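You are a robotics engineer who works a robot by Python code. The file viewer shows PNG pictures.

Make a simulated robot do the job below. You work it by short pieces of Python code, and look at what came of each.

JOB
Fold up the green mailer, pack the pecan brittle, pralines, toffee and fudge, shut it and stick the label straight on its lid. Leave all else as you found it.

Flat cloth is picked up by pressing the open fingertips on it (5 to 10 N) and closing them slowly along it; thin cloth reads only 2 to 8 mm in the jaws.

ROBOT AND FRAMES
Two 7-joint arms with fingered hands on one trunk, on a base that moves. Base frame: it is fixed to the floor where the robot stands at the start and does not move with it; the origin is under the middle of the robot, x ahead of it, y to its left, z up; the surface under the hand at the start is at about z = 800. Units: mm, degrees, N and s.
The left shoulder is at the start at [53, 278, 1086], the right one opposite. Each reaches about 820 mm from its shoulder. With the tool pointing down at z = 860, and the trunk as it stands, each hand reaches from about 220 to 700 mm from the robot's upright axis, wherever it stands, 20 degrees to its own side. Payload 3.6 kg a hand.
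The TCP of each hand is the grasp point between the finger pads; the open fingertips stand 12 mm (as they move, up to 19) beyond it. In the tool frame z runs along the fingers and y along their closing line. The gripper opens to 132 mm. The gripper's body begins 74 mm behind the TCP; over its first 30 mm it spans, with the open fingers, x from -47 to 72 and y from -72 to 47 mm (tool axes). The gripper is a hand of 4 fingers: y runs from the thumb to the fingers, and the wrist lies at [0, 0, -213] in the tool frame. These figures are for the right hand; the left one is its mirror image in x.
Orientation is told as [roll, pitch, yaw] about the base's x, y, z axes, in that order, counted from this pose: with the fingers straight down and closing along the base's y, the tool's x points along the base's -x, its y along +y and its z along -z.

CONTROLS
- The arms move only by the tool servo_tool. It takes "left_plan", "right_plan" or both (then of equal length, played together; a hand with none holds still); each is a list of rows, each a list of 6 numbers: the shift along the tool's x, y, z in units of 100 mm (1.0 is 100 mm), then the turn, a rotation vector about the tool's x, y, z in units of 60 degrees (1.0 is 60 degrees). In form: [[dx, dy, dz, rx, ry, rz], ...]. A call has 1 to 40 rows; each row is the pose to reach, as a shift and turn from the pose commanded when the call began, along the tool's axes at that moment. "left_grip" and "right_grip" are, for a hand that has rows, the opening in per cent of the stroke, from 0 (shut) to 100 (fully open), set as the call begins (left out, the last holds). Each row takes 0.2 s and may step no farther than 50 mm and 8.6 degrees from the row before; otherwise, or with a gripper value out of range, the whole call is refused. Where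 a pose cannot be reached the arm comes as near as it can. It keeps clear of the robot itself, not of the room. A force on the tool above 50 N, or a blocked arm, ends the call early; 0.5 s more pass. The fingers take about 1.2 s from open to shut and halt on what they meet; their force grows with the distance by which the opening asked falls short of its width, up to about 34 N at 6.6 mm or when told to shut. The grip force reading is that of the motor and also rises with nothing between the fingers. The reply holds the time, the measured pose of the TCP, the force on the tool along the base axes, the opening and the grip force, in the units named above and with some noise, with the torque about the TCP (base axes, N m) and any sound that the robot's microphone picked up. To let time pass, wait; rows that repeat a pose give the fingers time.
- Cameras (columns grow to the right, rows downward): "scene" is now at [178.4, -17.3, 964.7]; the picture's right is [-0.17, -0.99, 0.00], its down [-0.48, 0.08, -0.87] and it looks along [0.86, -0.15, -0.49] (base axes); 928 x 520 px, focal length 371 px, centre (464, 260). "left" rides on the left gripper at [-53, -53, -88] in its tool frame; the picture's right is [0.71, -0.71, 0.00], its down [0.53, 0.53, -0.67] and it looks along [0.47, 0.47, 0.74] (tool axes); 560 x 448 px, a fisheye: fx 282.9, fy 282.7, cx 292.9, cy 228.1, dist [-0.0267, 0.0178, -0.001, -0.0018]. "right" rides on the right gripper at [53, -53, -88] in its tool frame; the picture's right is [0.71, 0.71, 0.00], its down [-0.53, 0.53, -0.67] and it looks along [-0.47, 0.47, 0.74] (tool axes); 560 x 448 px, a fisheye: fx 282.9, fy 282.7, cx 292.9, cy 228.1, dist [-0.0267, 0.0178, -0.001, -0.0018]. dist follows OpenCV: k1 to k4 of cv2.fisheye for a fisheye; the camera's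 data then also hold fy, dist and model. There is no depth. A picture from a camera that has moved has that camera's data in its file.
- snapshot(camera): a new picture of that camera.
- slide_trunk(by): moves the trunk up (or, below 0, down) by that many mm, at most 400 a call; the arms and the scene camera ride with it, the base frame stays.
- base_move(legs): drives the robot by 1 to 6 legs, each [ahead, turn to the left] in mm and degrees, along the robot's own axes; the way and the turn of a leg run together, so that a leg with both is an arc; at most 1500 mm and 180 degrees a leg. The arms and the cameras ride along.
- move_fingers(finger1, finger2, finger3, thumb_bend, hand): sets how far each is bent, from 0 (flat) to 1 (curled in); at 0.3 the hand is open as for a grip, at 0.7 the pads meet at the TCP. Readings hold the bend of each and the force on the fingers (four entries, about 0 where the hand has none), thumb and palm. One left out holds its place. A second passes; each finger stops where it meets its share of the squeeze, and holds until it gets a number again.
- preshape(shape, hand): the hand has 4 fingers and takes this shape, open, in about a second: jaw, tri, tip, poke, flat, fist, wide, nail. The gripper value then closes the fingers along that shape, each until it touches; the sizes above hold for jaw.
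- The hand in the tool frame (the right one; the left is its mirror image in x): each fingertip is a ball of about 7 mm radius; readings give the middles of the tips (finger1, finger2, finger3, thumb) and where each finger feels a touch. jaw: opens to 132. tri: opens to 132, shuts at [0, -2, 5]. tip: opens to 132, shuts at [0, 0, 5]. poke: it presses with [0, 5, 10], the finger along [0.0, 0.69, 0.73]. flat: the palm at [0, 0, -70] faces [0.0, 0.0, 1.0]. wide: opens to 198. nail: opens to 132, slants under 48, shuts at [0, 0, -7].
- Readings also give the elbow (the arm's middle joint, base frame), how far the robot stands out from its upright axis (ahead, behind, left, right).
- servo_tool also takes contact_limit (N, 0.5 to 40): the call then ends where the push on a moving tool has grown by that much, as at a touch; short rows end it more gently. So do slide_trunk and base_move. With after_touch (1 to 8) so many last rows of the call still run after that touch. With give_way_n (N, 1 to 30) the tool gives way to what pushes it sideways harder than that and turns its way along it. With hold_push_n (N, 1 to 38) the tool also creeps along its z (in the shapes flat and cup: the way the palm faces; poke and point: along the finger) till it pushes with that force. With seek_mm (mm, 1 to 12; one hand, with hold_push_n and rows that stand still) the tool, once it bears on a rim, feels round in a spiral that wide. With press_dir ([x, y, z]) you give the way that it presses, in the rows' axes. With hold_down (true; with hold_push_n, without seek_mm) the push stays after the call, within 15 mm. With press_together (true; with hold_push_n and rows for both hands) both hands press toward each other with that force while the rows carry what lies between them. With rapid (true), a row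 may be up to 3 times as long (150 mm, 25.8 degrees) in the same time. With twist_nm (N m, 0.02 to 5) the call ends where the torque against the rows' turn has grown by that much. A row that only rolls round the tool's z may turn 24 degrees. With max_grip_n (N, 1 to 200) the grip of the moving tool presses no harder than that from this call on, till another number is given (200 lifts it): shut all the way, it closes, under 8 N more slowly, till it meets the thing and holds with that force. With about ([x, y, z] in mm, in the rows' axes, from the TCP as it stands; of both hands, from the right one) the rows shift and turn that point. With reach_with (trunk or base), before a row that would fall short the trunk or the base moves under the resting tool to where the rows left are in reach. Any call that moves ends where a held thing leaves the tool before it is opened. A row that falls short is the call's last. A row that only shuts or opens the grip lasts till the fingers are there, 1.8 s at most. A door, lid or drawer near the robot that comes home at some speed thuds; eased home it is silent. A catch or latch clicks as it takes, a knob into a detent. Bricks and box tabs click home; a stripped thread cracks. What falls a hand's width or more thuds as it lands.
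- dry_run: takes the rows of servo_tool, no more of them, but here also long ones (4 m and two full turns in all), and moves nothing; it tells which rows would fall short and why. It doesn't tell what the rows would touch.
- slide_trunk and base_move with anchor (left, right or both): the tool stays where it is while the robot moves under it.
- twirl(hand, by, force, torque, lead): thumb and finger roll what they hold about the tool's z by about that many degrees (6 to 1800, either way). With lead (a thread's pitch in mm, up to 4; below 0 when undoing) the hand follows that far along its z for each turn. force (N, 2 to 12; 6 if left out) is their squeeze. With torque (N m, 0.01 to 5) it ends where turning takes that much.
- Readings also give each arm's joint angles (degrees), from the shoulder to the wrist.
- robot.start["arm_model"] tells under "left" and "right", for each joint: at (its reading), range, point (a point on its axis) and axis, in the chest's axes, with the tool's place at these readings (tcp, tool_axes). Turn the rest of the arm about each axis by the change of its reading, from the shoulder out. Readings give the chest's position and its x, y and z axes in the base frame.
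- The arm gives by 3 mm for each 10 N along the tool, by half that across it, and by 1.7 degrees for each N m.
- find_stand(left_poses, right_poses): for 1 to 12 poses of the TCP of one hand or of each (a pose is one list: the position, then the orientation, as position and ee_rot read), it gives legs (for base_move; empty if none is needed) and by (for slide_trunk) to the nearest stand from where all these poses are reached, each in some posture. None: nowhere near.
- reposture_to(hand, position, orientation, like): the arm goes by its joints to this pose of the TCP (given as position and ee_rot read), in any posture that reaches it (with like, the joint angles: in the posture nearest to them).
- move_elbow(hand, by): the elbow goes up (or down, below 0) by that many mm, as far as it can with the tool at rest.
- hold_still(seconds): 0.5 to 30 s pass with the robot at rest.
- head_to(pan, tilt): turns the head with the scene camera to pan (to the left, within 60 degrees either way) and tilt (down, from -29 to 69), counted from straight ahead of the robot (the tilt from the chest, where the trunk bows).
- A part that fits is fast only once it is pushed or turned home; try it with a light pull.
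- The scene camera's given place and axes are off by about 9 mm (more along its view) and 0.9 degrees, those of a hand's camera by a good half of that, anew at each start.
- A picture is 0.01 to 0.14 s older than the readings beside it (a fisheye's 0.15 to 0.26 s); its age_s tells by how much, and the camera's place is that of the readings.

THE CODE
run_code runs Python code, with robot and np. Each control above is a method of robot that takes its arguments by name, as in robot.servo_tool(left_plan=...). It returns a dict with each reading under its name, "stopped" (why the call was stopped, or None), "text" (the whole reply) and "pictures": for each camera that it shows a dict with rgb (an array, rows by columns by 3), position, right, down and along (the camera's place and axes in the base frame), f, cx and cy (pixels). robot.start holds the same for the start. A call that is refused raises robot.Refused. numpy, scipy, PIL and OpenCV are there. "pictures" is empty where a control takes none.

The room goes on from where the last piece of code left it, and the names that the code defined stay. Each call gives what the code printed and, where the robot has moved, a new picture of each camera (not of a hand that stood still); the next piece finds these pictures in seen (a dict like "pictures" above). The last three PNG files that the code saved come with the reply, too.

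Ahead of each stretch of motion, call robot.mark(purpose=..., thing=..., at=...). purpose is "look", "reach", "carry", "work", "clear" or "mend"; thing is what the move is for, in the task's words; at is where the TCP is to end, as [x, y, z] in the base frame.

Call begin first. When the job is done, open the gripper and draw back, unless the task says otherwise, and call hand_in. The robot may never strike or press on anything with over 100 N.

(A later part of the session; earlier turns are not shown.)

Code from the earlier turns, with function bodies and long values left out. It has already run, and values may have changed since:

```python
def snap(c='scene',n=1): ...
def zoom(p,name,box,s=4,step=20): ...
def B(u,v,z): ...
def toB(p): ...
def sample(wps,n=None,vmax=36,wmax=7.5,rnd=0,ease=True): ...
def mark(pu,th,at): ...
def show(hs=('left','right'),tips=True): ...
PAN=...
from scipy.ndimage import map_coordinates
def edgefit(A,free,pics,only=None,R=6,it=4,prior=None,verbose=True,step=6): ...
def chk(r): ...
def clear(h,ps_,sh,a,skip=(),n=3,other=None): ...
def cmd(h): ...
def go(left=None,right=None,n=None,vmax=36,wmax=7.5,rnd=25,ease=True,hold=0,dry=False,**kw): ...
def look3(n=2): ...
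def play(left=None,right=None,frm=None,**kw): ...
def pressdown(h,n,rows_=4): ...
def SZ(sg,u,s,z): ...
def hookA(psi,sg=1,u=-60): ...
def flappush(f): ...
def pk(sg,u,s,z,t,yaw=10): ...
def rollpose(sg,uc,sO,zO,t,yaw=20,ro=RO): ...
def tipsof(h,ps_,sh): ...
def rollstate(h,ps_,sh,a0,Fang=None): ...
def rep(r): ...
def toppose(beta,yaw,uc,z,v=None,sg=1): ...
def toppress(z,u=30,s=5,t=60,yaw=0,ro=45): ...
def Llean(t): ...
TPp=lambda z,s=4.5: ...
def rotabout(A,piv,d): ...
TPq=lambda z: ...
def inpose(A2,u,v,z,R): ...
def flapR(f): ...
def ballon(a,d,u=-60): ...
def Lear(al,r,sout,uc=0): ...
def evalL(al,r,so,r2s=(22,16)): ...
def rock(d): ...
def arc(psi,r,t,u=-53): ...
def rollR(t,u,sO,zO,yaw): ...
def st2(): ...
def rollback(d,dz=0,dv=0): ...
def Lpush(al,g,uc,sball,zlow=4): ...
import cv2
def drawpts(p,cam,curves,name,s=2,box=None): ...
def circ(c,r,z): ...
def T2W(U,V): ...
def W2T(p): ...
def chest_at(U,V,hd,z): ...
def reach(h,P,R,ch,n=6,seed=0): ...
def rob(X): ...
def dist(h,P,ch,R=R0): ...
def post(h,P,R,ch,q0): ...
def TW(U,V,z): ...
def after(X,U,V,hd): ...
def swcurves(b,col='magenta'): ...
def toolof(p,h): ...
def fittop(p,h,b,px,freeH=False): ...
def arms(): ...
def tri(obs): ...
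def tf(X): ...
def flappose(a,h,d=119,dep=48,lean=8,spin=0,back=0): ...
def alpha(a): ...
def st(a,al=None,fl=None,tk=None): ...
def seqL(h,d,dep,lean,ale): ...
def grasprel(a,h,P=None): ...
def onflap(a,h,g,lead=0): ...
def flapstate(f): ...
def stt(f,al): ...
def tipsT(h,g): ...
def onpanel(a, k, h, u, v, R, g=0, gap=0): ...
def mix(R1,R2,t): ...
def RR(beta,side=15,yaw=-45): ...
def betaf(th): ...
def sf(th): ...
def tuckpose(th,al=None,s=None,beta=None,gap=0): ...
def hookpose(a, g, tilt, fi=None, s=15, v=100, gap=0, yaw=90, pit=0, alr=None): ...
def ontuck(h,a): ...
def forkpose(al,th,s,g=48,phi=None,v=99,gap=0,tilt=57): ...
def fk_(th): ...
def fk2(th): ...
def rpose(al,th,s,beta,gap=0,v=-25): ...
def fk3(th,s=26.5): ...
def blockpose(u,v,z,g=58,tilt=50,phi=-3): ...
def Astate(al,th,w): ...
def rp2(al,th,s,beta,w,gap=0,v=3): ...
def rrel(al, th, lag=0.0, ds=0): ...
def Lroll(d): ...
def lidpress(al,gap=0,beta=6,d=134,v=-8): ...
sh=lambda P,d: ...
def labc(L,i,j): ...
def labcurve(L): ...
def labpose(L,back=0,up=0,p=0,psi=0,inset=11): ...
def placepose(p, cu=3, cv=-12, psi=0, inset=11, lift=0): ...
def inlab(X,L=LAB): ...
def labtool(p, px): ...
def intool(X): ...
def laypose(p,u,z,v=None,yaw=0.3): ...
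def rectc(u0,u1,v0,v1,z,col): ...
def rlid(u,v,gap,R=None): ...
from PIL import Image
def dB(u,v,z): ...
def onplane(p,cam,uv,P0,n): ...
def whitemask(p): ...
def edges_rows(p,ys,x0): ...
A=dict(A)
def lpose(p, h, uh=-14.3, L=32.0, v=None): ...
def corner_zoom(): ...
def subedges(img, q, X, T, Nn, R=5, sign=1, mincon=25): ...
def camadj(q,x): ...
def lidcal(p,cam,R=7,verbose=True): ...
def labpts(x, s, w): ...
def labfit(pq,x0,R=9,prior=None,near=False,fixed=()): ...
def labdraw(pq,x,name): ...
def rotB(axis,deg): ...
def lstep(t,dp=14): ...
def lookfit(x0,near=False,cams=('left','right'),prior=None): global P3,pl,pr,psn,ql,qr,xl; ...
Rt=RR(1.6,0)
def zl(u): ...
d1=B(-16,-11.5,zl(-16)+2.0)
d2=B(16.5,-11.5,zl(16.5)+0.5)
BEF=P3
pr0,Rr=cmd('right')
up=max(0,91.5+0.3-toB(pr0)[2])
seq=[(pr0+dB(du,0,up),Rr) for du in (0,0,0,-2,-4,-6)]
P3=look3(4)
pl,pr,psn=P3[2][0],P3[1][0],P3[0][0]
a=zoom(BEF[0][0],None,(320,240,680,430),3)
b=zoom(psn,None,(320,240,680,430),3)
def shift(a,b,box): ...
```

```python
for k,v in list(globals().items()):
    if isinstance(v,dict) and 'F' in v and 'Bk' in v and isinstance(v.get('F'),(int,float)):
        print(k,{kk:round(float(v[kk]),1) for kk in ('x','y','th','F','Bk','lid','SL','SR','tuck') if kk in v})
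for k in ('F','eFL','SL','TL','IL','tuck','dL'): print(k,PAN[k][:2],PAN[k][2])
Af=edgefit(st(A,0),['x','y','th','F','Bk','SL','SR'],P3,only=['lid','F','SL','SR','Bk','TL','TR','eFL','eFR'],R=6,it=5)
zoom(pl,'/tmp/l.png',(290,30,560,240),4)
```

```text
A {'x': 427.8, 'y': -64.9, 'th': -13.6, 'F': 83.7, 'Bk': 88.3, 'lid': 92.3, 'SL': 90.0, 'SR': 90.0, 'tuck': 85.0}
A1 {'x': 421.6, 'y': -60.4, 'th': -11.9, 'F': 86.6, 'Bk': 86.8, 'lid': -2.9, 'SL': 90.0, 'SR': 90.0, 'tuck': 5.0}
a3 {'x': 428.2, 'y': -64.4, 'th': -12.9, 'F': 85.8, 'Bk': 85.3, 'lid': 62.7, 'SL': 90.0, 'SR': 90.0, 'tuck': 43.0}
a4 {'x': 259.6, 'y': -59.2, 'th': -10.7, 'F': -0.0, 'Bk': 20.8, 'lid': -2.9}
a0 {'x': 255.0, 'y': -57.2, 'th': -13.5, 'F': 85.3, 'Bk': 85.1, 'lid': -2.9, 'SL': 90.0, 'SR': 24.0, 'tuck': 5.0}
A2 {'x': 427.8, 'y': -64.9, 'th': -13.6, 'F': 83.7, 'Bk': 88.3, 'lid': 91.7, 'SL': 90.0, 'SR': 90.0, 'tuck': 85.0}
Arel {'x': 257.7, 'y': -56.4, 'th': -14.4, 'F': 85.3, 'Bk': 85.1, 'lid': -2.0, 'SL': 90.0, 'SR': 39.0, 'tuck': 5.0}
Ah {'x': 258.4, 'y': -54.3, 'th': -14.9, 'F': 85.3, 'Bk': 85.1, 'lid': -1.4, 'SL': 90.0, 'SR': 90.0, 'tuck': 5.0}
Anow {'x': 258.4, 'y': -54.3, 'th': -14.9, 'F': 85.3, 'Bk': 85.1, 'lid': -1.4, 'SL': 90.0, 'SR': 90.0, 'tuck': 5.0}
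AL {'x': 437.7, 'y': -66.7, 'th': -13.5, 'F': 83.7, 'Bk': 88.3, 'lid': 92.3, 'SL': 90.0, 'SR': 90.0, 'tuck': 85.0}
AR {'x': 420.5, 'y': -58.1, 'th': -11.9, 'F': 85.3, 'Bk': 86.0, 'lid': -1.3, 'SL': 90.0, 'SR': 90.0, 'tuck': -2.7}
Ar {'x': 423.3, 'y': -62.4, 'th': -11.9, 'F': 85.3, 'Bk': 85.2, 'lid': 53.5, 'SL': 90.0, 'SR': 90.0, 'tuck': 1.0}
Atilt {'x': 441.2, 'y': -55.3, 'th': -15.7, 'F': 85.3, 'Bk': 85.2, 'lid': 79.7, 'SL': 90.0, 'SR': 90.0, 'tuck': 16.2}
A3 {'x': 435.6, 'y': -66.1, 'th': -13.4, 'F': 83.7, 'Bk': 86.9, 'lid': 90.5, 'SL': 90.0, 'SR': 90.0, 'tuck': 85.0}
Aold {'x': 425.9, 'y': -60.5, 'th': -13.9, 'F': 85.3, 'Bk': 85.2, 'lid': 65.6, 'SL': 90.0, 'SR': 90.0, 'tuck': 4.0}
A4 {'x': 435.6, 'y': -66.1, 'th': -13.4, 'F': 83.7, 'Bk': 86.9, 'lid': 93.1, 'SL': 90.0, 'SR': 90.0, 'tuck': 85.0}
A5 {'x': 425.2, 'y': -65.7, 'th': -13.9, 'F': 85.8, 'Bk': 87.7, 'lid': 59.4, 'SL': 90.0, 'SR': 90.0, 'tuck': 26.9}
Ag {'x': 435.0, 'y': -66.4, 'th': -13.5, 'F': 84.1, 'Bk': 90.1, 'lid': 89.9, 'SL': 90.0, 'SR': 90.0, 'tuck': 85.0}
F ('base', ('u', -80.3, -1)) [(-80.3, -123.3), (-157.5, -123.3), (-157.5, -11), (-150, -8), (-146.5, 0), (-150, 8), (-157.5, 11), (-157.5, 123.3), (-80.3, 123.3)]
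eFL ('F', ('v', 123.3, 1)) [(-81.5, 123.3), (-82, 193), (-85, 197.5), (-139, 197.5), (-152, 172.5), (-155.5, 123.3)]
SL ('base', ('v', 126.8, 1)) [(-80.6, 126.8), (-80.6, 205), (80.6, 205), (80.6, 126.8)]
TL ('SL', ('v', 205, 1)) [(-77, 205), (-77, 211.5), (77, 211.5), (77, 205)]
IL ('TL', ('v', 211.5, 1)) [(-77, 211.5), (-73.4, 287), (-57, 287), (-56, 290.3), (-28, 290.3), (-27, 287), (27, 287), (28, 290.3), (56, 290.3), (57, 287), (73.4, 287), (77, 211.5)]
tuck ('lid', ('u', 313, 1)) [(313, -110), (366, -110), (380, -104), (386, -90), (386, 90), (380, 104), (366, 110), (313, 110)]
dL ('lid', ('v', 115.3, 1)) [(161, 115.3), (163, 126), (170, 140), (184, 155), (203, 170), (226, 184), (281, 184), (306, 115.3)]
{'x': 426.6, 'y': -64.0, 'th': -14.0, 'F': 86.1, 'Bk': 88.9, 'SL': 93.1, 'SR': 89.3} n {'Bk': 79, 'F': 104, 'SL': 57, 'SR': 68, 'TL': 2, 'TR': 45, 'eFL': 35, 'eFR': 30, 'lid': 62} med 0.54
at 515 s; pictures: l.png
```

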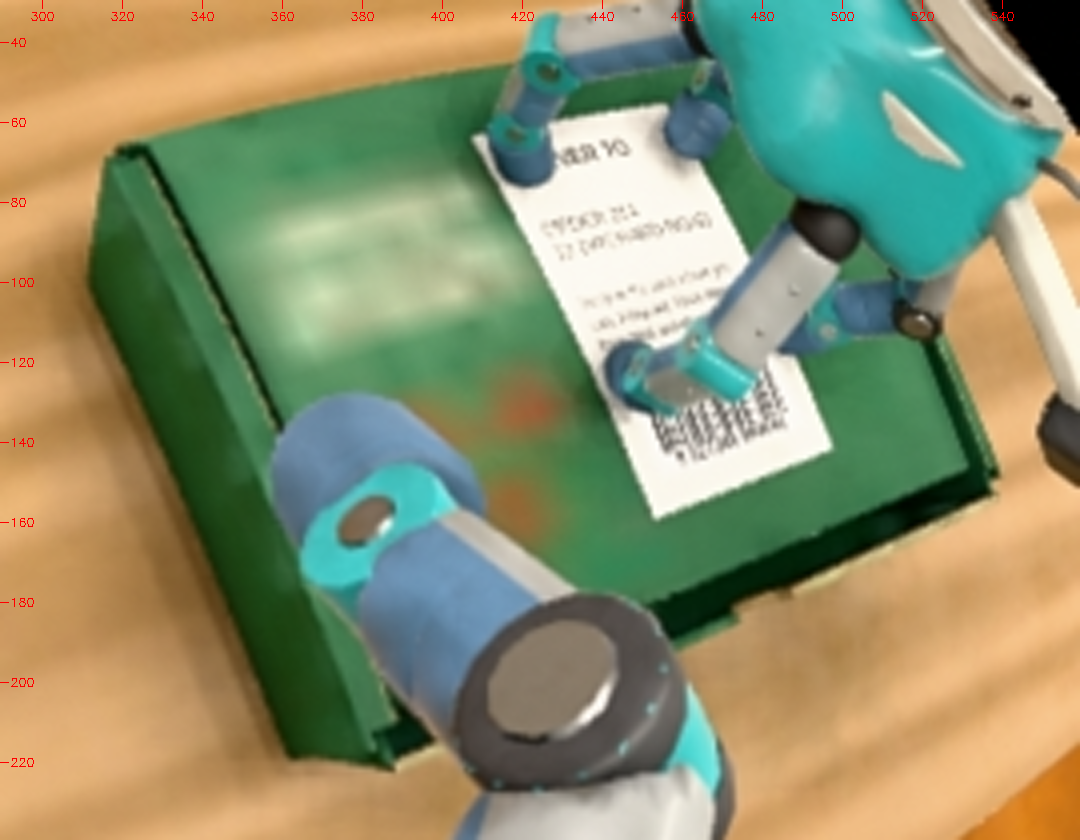

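```python
pr0,Rr=cmd('right')
Rp=RR(8,12)
WR=[(pr0+dB(0,-3,45),mix(Rr,Rp,0.1)),(B(-20,-110,195),mix(Rr,Rp,0.6)),(B(-45,-215,215),Rp)]
t=go(right=WR,dry=True); print(t[:200])
if t.startswith('every row'):
    Rs=[(pr0+dB(0,0,12),Rr)]+sample([(pr0+dB(0,0,12),Rr)]+WR,10,rnd=35,ease=False)
    # ease the end
    Rs=Rs[:-1]+[(Rs[-2][0]+(Rs[-1][0]-Rs[-2][0])*0.75,Rp),Rs[-1]]
    print([ (toB(s[0]).round(0).tolist(),clear('right',s,100,st(A,0),n=1)) for s in Rs])
    mark('clear','mailer',Rs[-1][0])
    chk(play(right=Rs,frm={'right':(pr0,Rr)},right_grip=100))
    show()
    P3=look3(4); pl,pr,psn=P3[2][0],P3[1][0],P3[0][0]
    zoom(psn,'/tmp/s.png',(310,220,690,440),3)
    Image.fromarray(np.hstack([cv2.resize(p['rgb'],None,fx=1.7,fy=1.7,interpolation=cv2.INTER_CUBIC) for p in (pl,pr)])).save('/tmp/h.png')
```

```text
every row is in reach
right fingertips at the last pose, as now bent (base frame): [[312.0, -227.0, 1012.0], [371.0, -240.0, 1020.0], [358.0, -299.0, 1008.0], [300.0, -285.0, 998.0]]
[([10.0, -12.0, 104.0], [(11.3, 'lid', 'tip0')]), ([9.0, -17.0, 128.0], [(34.8, 'lid', 'tip3')]), ([4.0, -33.0, 147.0], [(51.5, 'lid', 'tip3')]), ([-2.0, -53.0, 161.0], [(63.4, 'lid', 'tip3')]), ([-9.0, -74.0, 173.0], [(73.2, 'IR', 'tip3')]), ([-15.0, -96.0, 185.0], [(85.7, 'SR', 'tip3')]), ([-22.0, -118.0, 195.0], [(99.8, 'SR', 'tip3')]), ([-28.0, -142.0, 201.0], [(112.5, 'lid', 'tip0')]), ([-33.0, -166.0, 206.0], [(116.6, 'IR', 'tip0')]), ([-39.0, -191.0, 210.0], [(122.6, 'SR', 'tip0')]), ([-44.0, -209.0, 214.0], [(129.8, 'SR', 'tip0')]), ([-45.0, -215.0, 215.0], [(132.5, 'SR', 'tip0')])]
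t 517.4 stopped None
left B [-60.9 214.5 205.4] eulB [-32.2 -27.9  31.7] F_B [ 0.4 -0.   0.2] T [ 0.   -0.02 -0.02] open 91.6 gf 0.1 ff [0.1, 0.0, 0.0, 0.0, 0.0, 0.0]
   tipsB [[-18.0, 237.4, 227.0], [-69.5, 258.0, 177.0], [-98.1, 188.8, 176.3], [-44.3, 168.1, 226.1]] j [52.5, 64.6, -45.9, 136.9, 50.7, -76.0, -168.7]
right B [ -45.2 -216.3  214.6] eulB [ 13.9   2.9 -43.8] F_B [-0.8 -0.1 -0.3] T [-0.03  0.02 -0.03] open 131.1 gf 0.0 ff [0.1, 0.0, 0.0, 0.1, 0.1, 0.0]
   tipsB [[-96.8, -164.8, 214.0], [5.5, -164.3, 227.1], [8.2, -264.8, 206.0], [-93.9, -266.1, 191.3]] j [82.8, 73.4, -72.9, 115.3, 97.8, -72.2, 15.8]
at 517 s; pictures: scene, right, s.png, h.png
```

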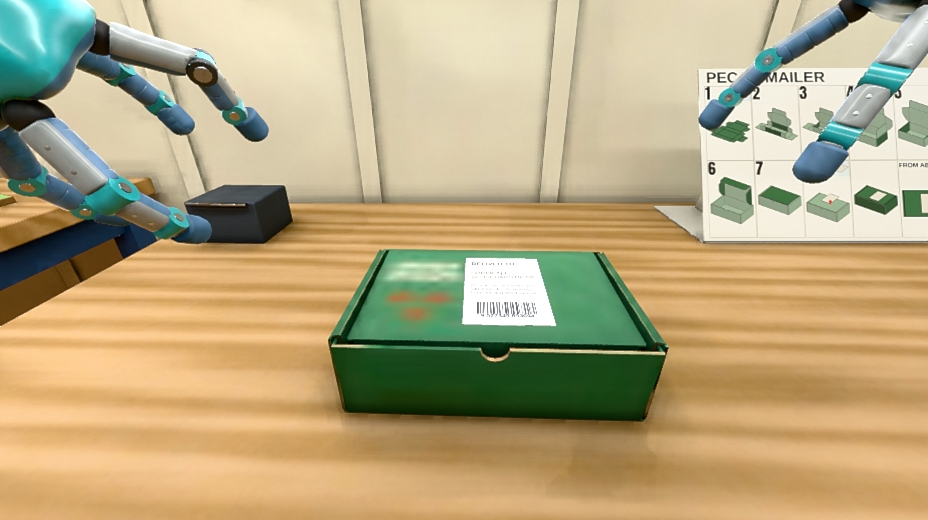

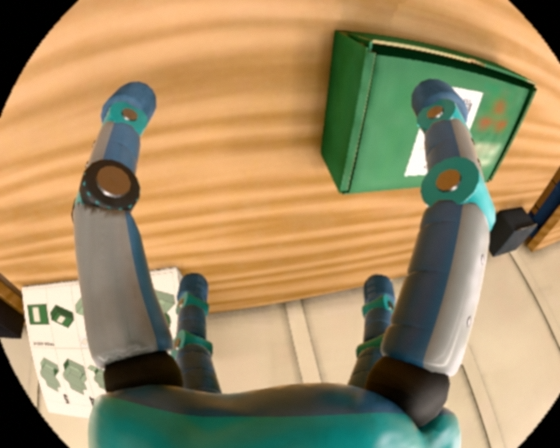

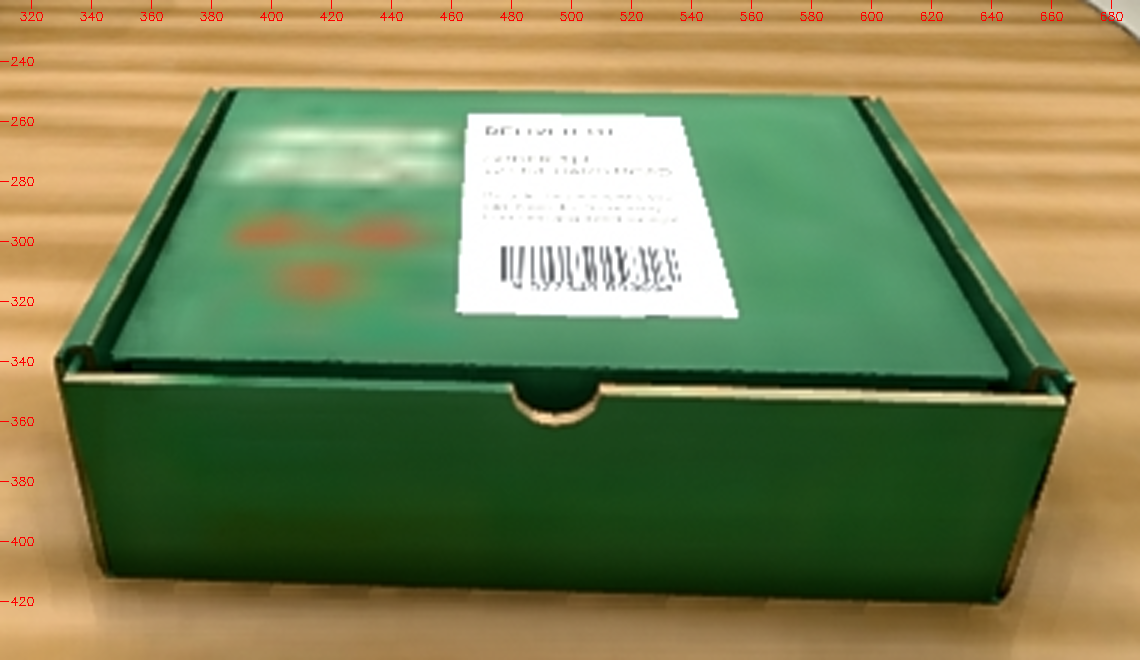

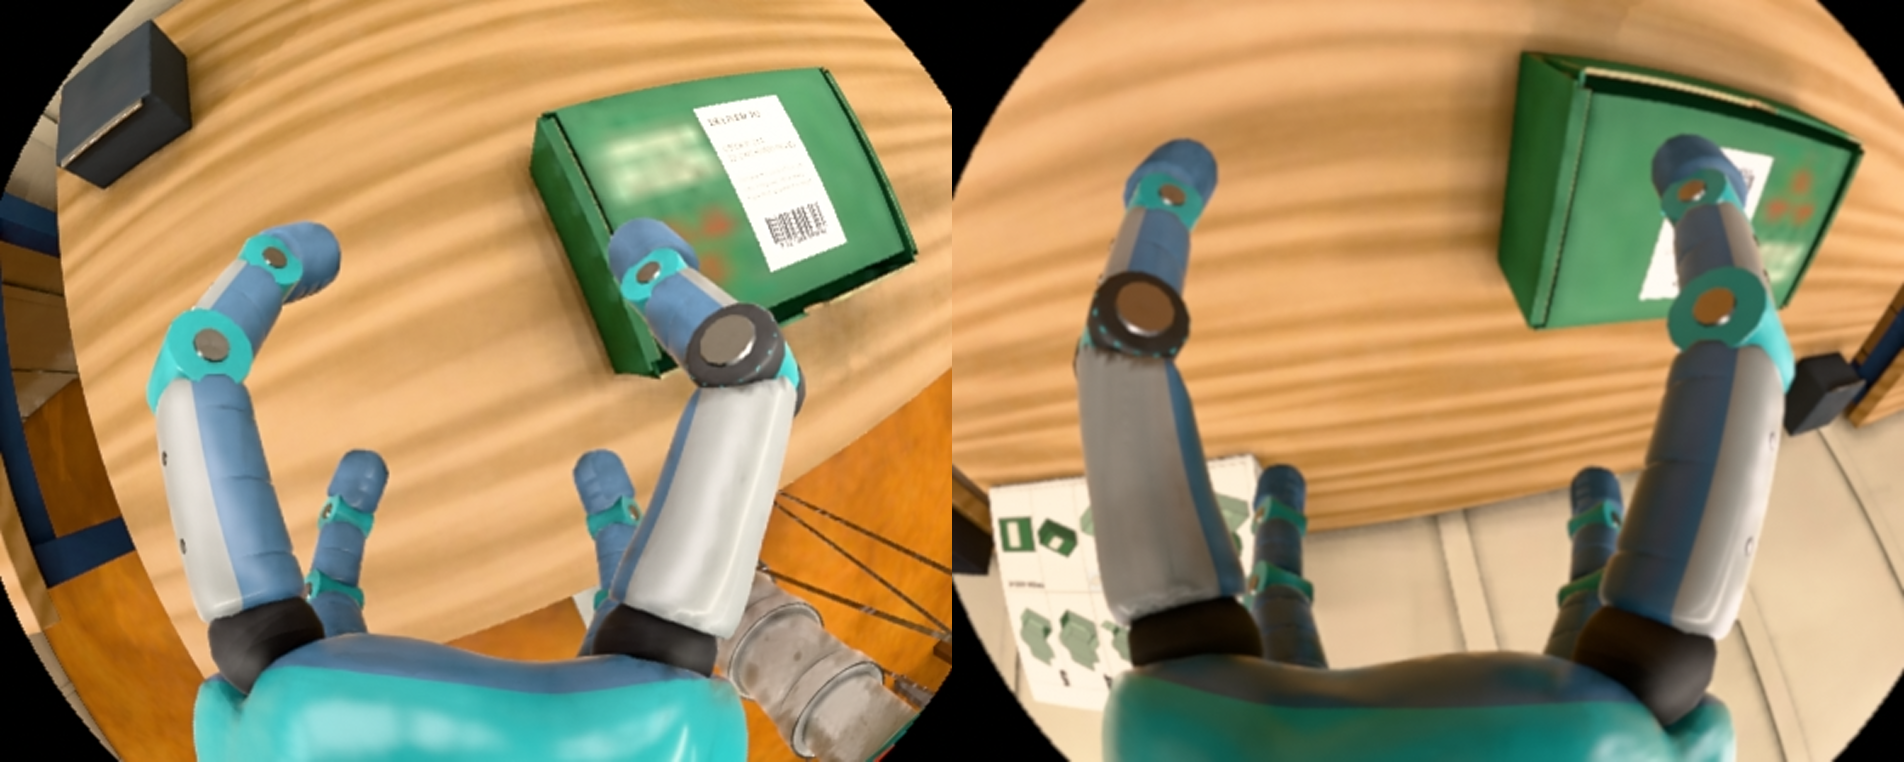

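```python
B0=psn
robot.hold_still(seconds=3)
psn=snap('scene',5)
for nm,bx in [('label',(455,250,565,334)),('lid front left',(340,325,400,350)),('box left corner',(322,360,365,420))]:
    print(nm,shift(B0,psn,bx))
g=psn['rgb'].astype(float)
def fitline(p0,p1,ch,sign,R=3):
    p0=np.array(p0,float);p1=np.array(p1,float);t=(p1-p0)/np.linalg.norm(p1-p0);n=np.array([t[1],-t[0]]);pts=[]
    ts=np.arange(-R,R+.01,.1)
    for s in np.linspace(.08,.92,40):
        c=p0+(p1-p0)*s; xy=c+n*ts[:,None]-0.5
        v=map_coordinates(g[...,ch],[xy[:,1],xy[:,0]],order=3); d=np.gradient(v)*sign; i=d.argmax(); w=np.clip(d[max(0,i-8):i+9],0,None)
        pts.append(c+n*(ts[max(0,i-8):i+9]@w/w.sum()))
    pts=np.array(pts); vx,vy,x,y=cv2.fitLine(pts.astype('float32'),cv2.DIST_HUBER,0,.01,.01).ravel()
    return np.cross([x,y,1],[x+vx,y+vy,1])
def quad(c,chs,signs):
    L=[fitline(c[i],c[(i+1)%4],chs[i],signs[i]) for i in range(4)]
    P=[np.cross(L[i-1],L[i]) for i in range(4)]; return np.array([p[:2]/p[2] for p in P])
lid=quad([(388.5,250),(592.5,252.5),(646,346.3),(347,339.3)],[0,1,1,1],[1,-1,-1,-1])
lab=quad([(466,258),(536.5,259),(556,326),(462,324)],[0]*4,[-1]*4)
H=cv2.getPerspectiveTransform(lid.astype('float32'),np.float32([[77.75,115.3],[77.75,-115.3],[-77.75,-115.3],[-77.75,115.3]]))
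W=cv2.perspectiveTransform(lab[None].astype('float32'),H)[0]
print(lid.round(1),W.round(1),'centre',W.mean(0).round(1))
print('side edges deg',[round(float(np.degrees(np.arctan2(*(W[a]-W[b])[::-1]))),2) for a,b in((0,3),(1,2))])
Hs=np.array([[0,-4,520],[-4,0,380],[0,0,1.]])@H
Image.fromarray(cv2.warpPerspective(psn['rgb'],Hs@np.array([[1,0,.5],[0,1,.5],[0,0,1]]),(1040,780),flags=cv2.INTER_CUBIC)).save('/tmp/top.png')
```

```text
label [-0.08  0.03]
lid front left [-0.02  0.01]
box left corner [-0.03 -0.02]
[[389.8 249.2]
 [592.6 251.7]
 [646.9 345.7]
 [346.9 339. ]] [[ 59.1  27.4]
 [ 60.4 -50. ]
 [-56.1 -51.2]
 [-57.   25.9]] centre [  1.6 -12. ]
side edges deg [0.76, 0.62]
at 520 s; pictures: scene, top.png
```

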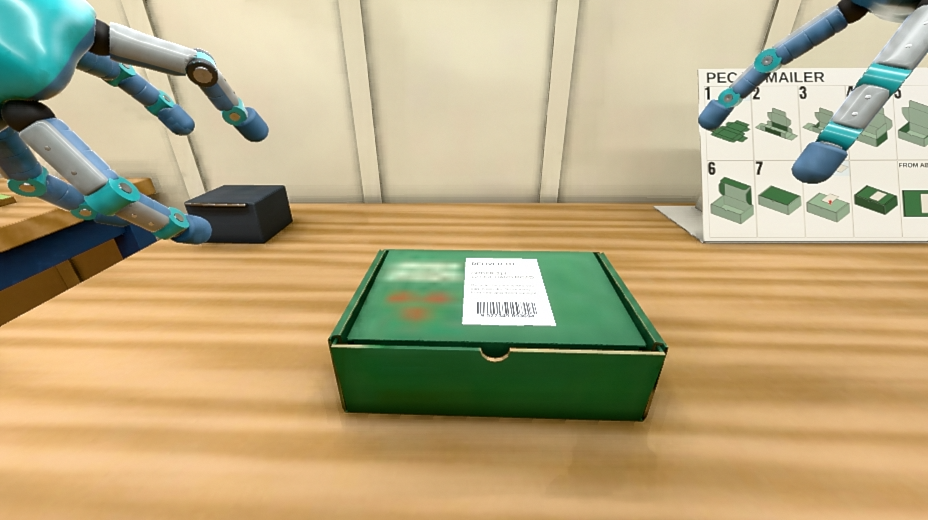

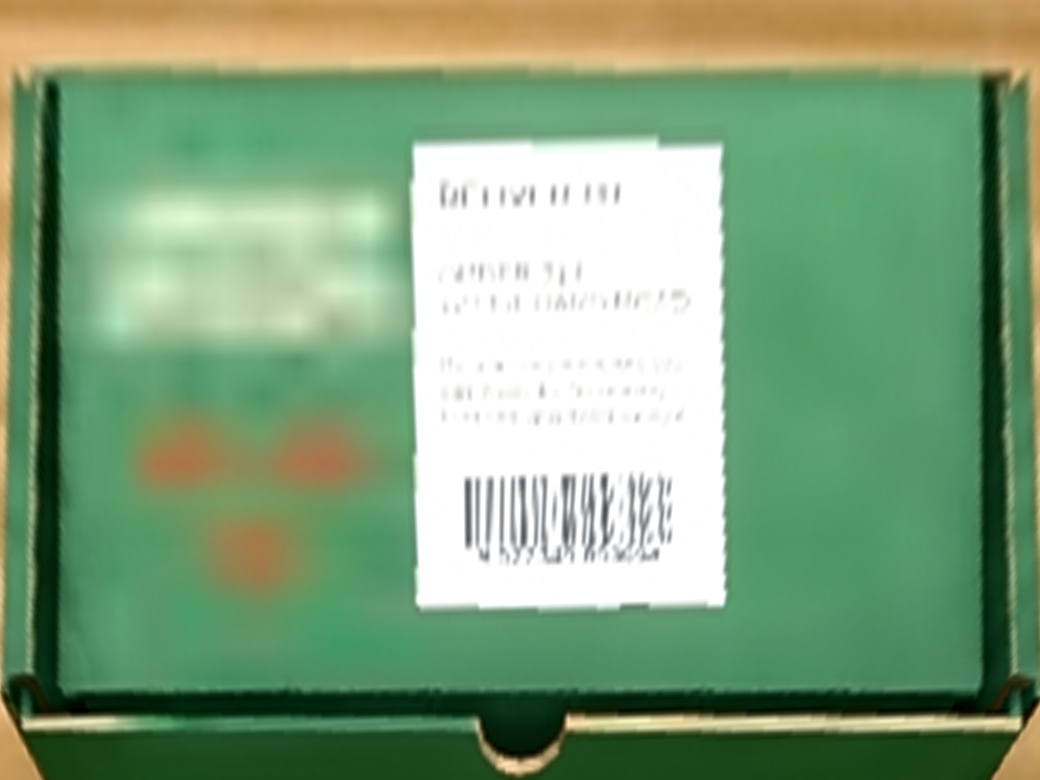

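Request:
hand_in()

```text
Handed in.
```

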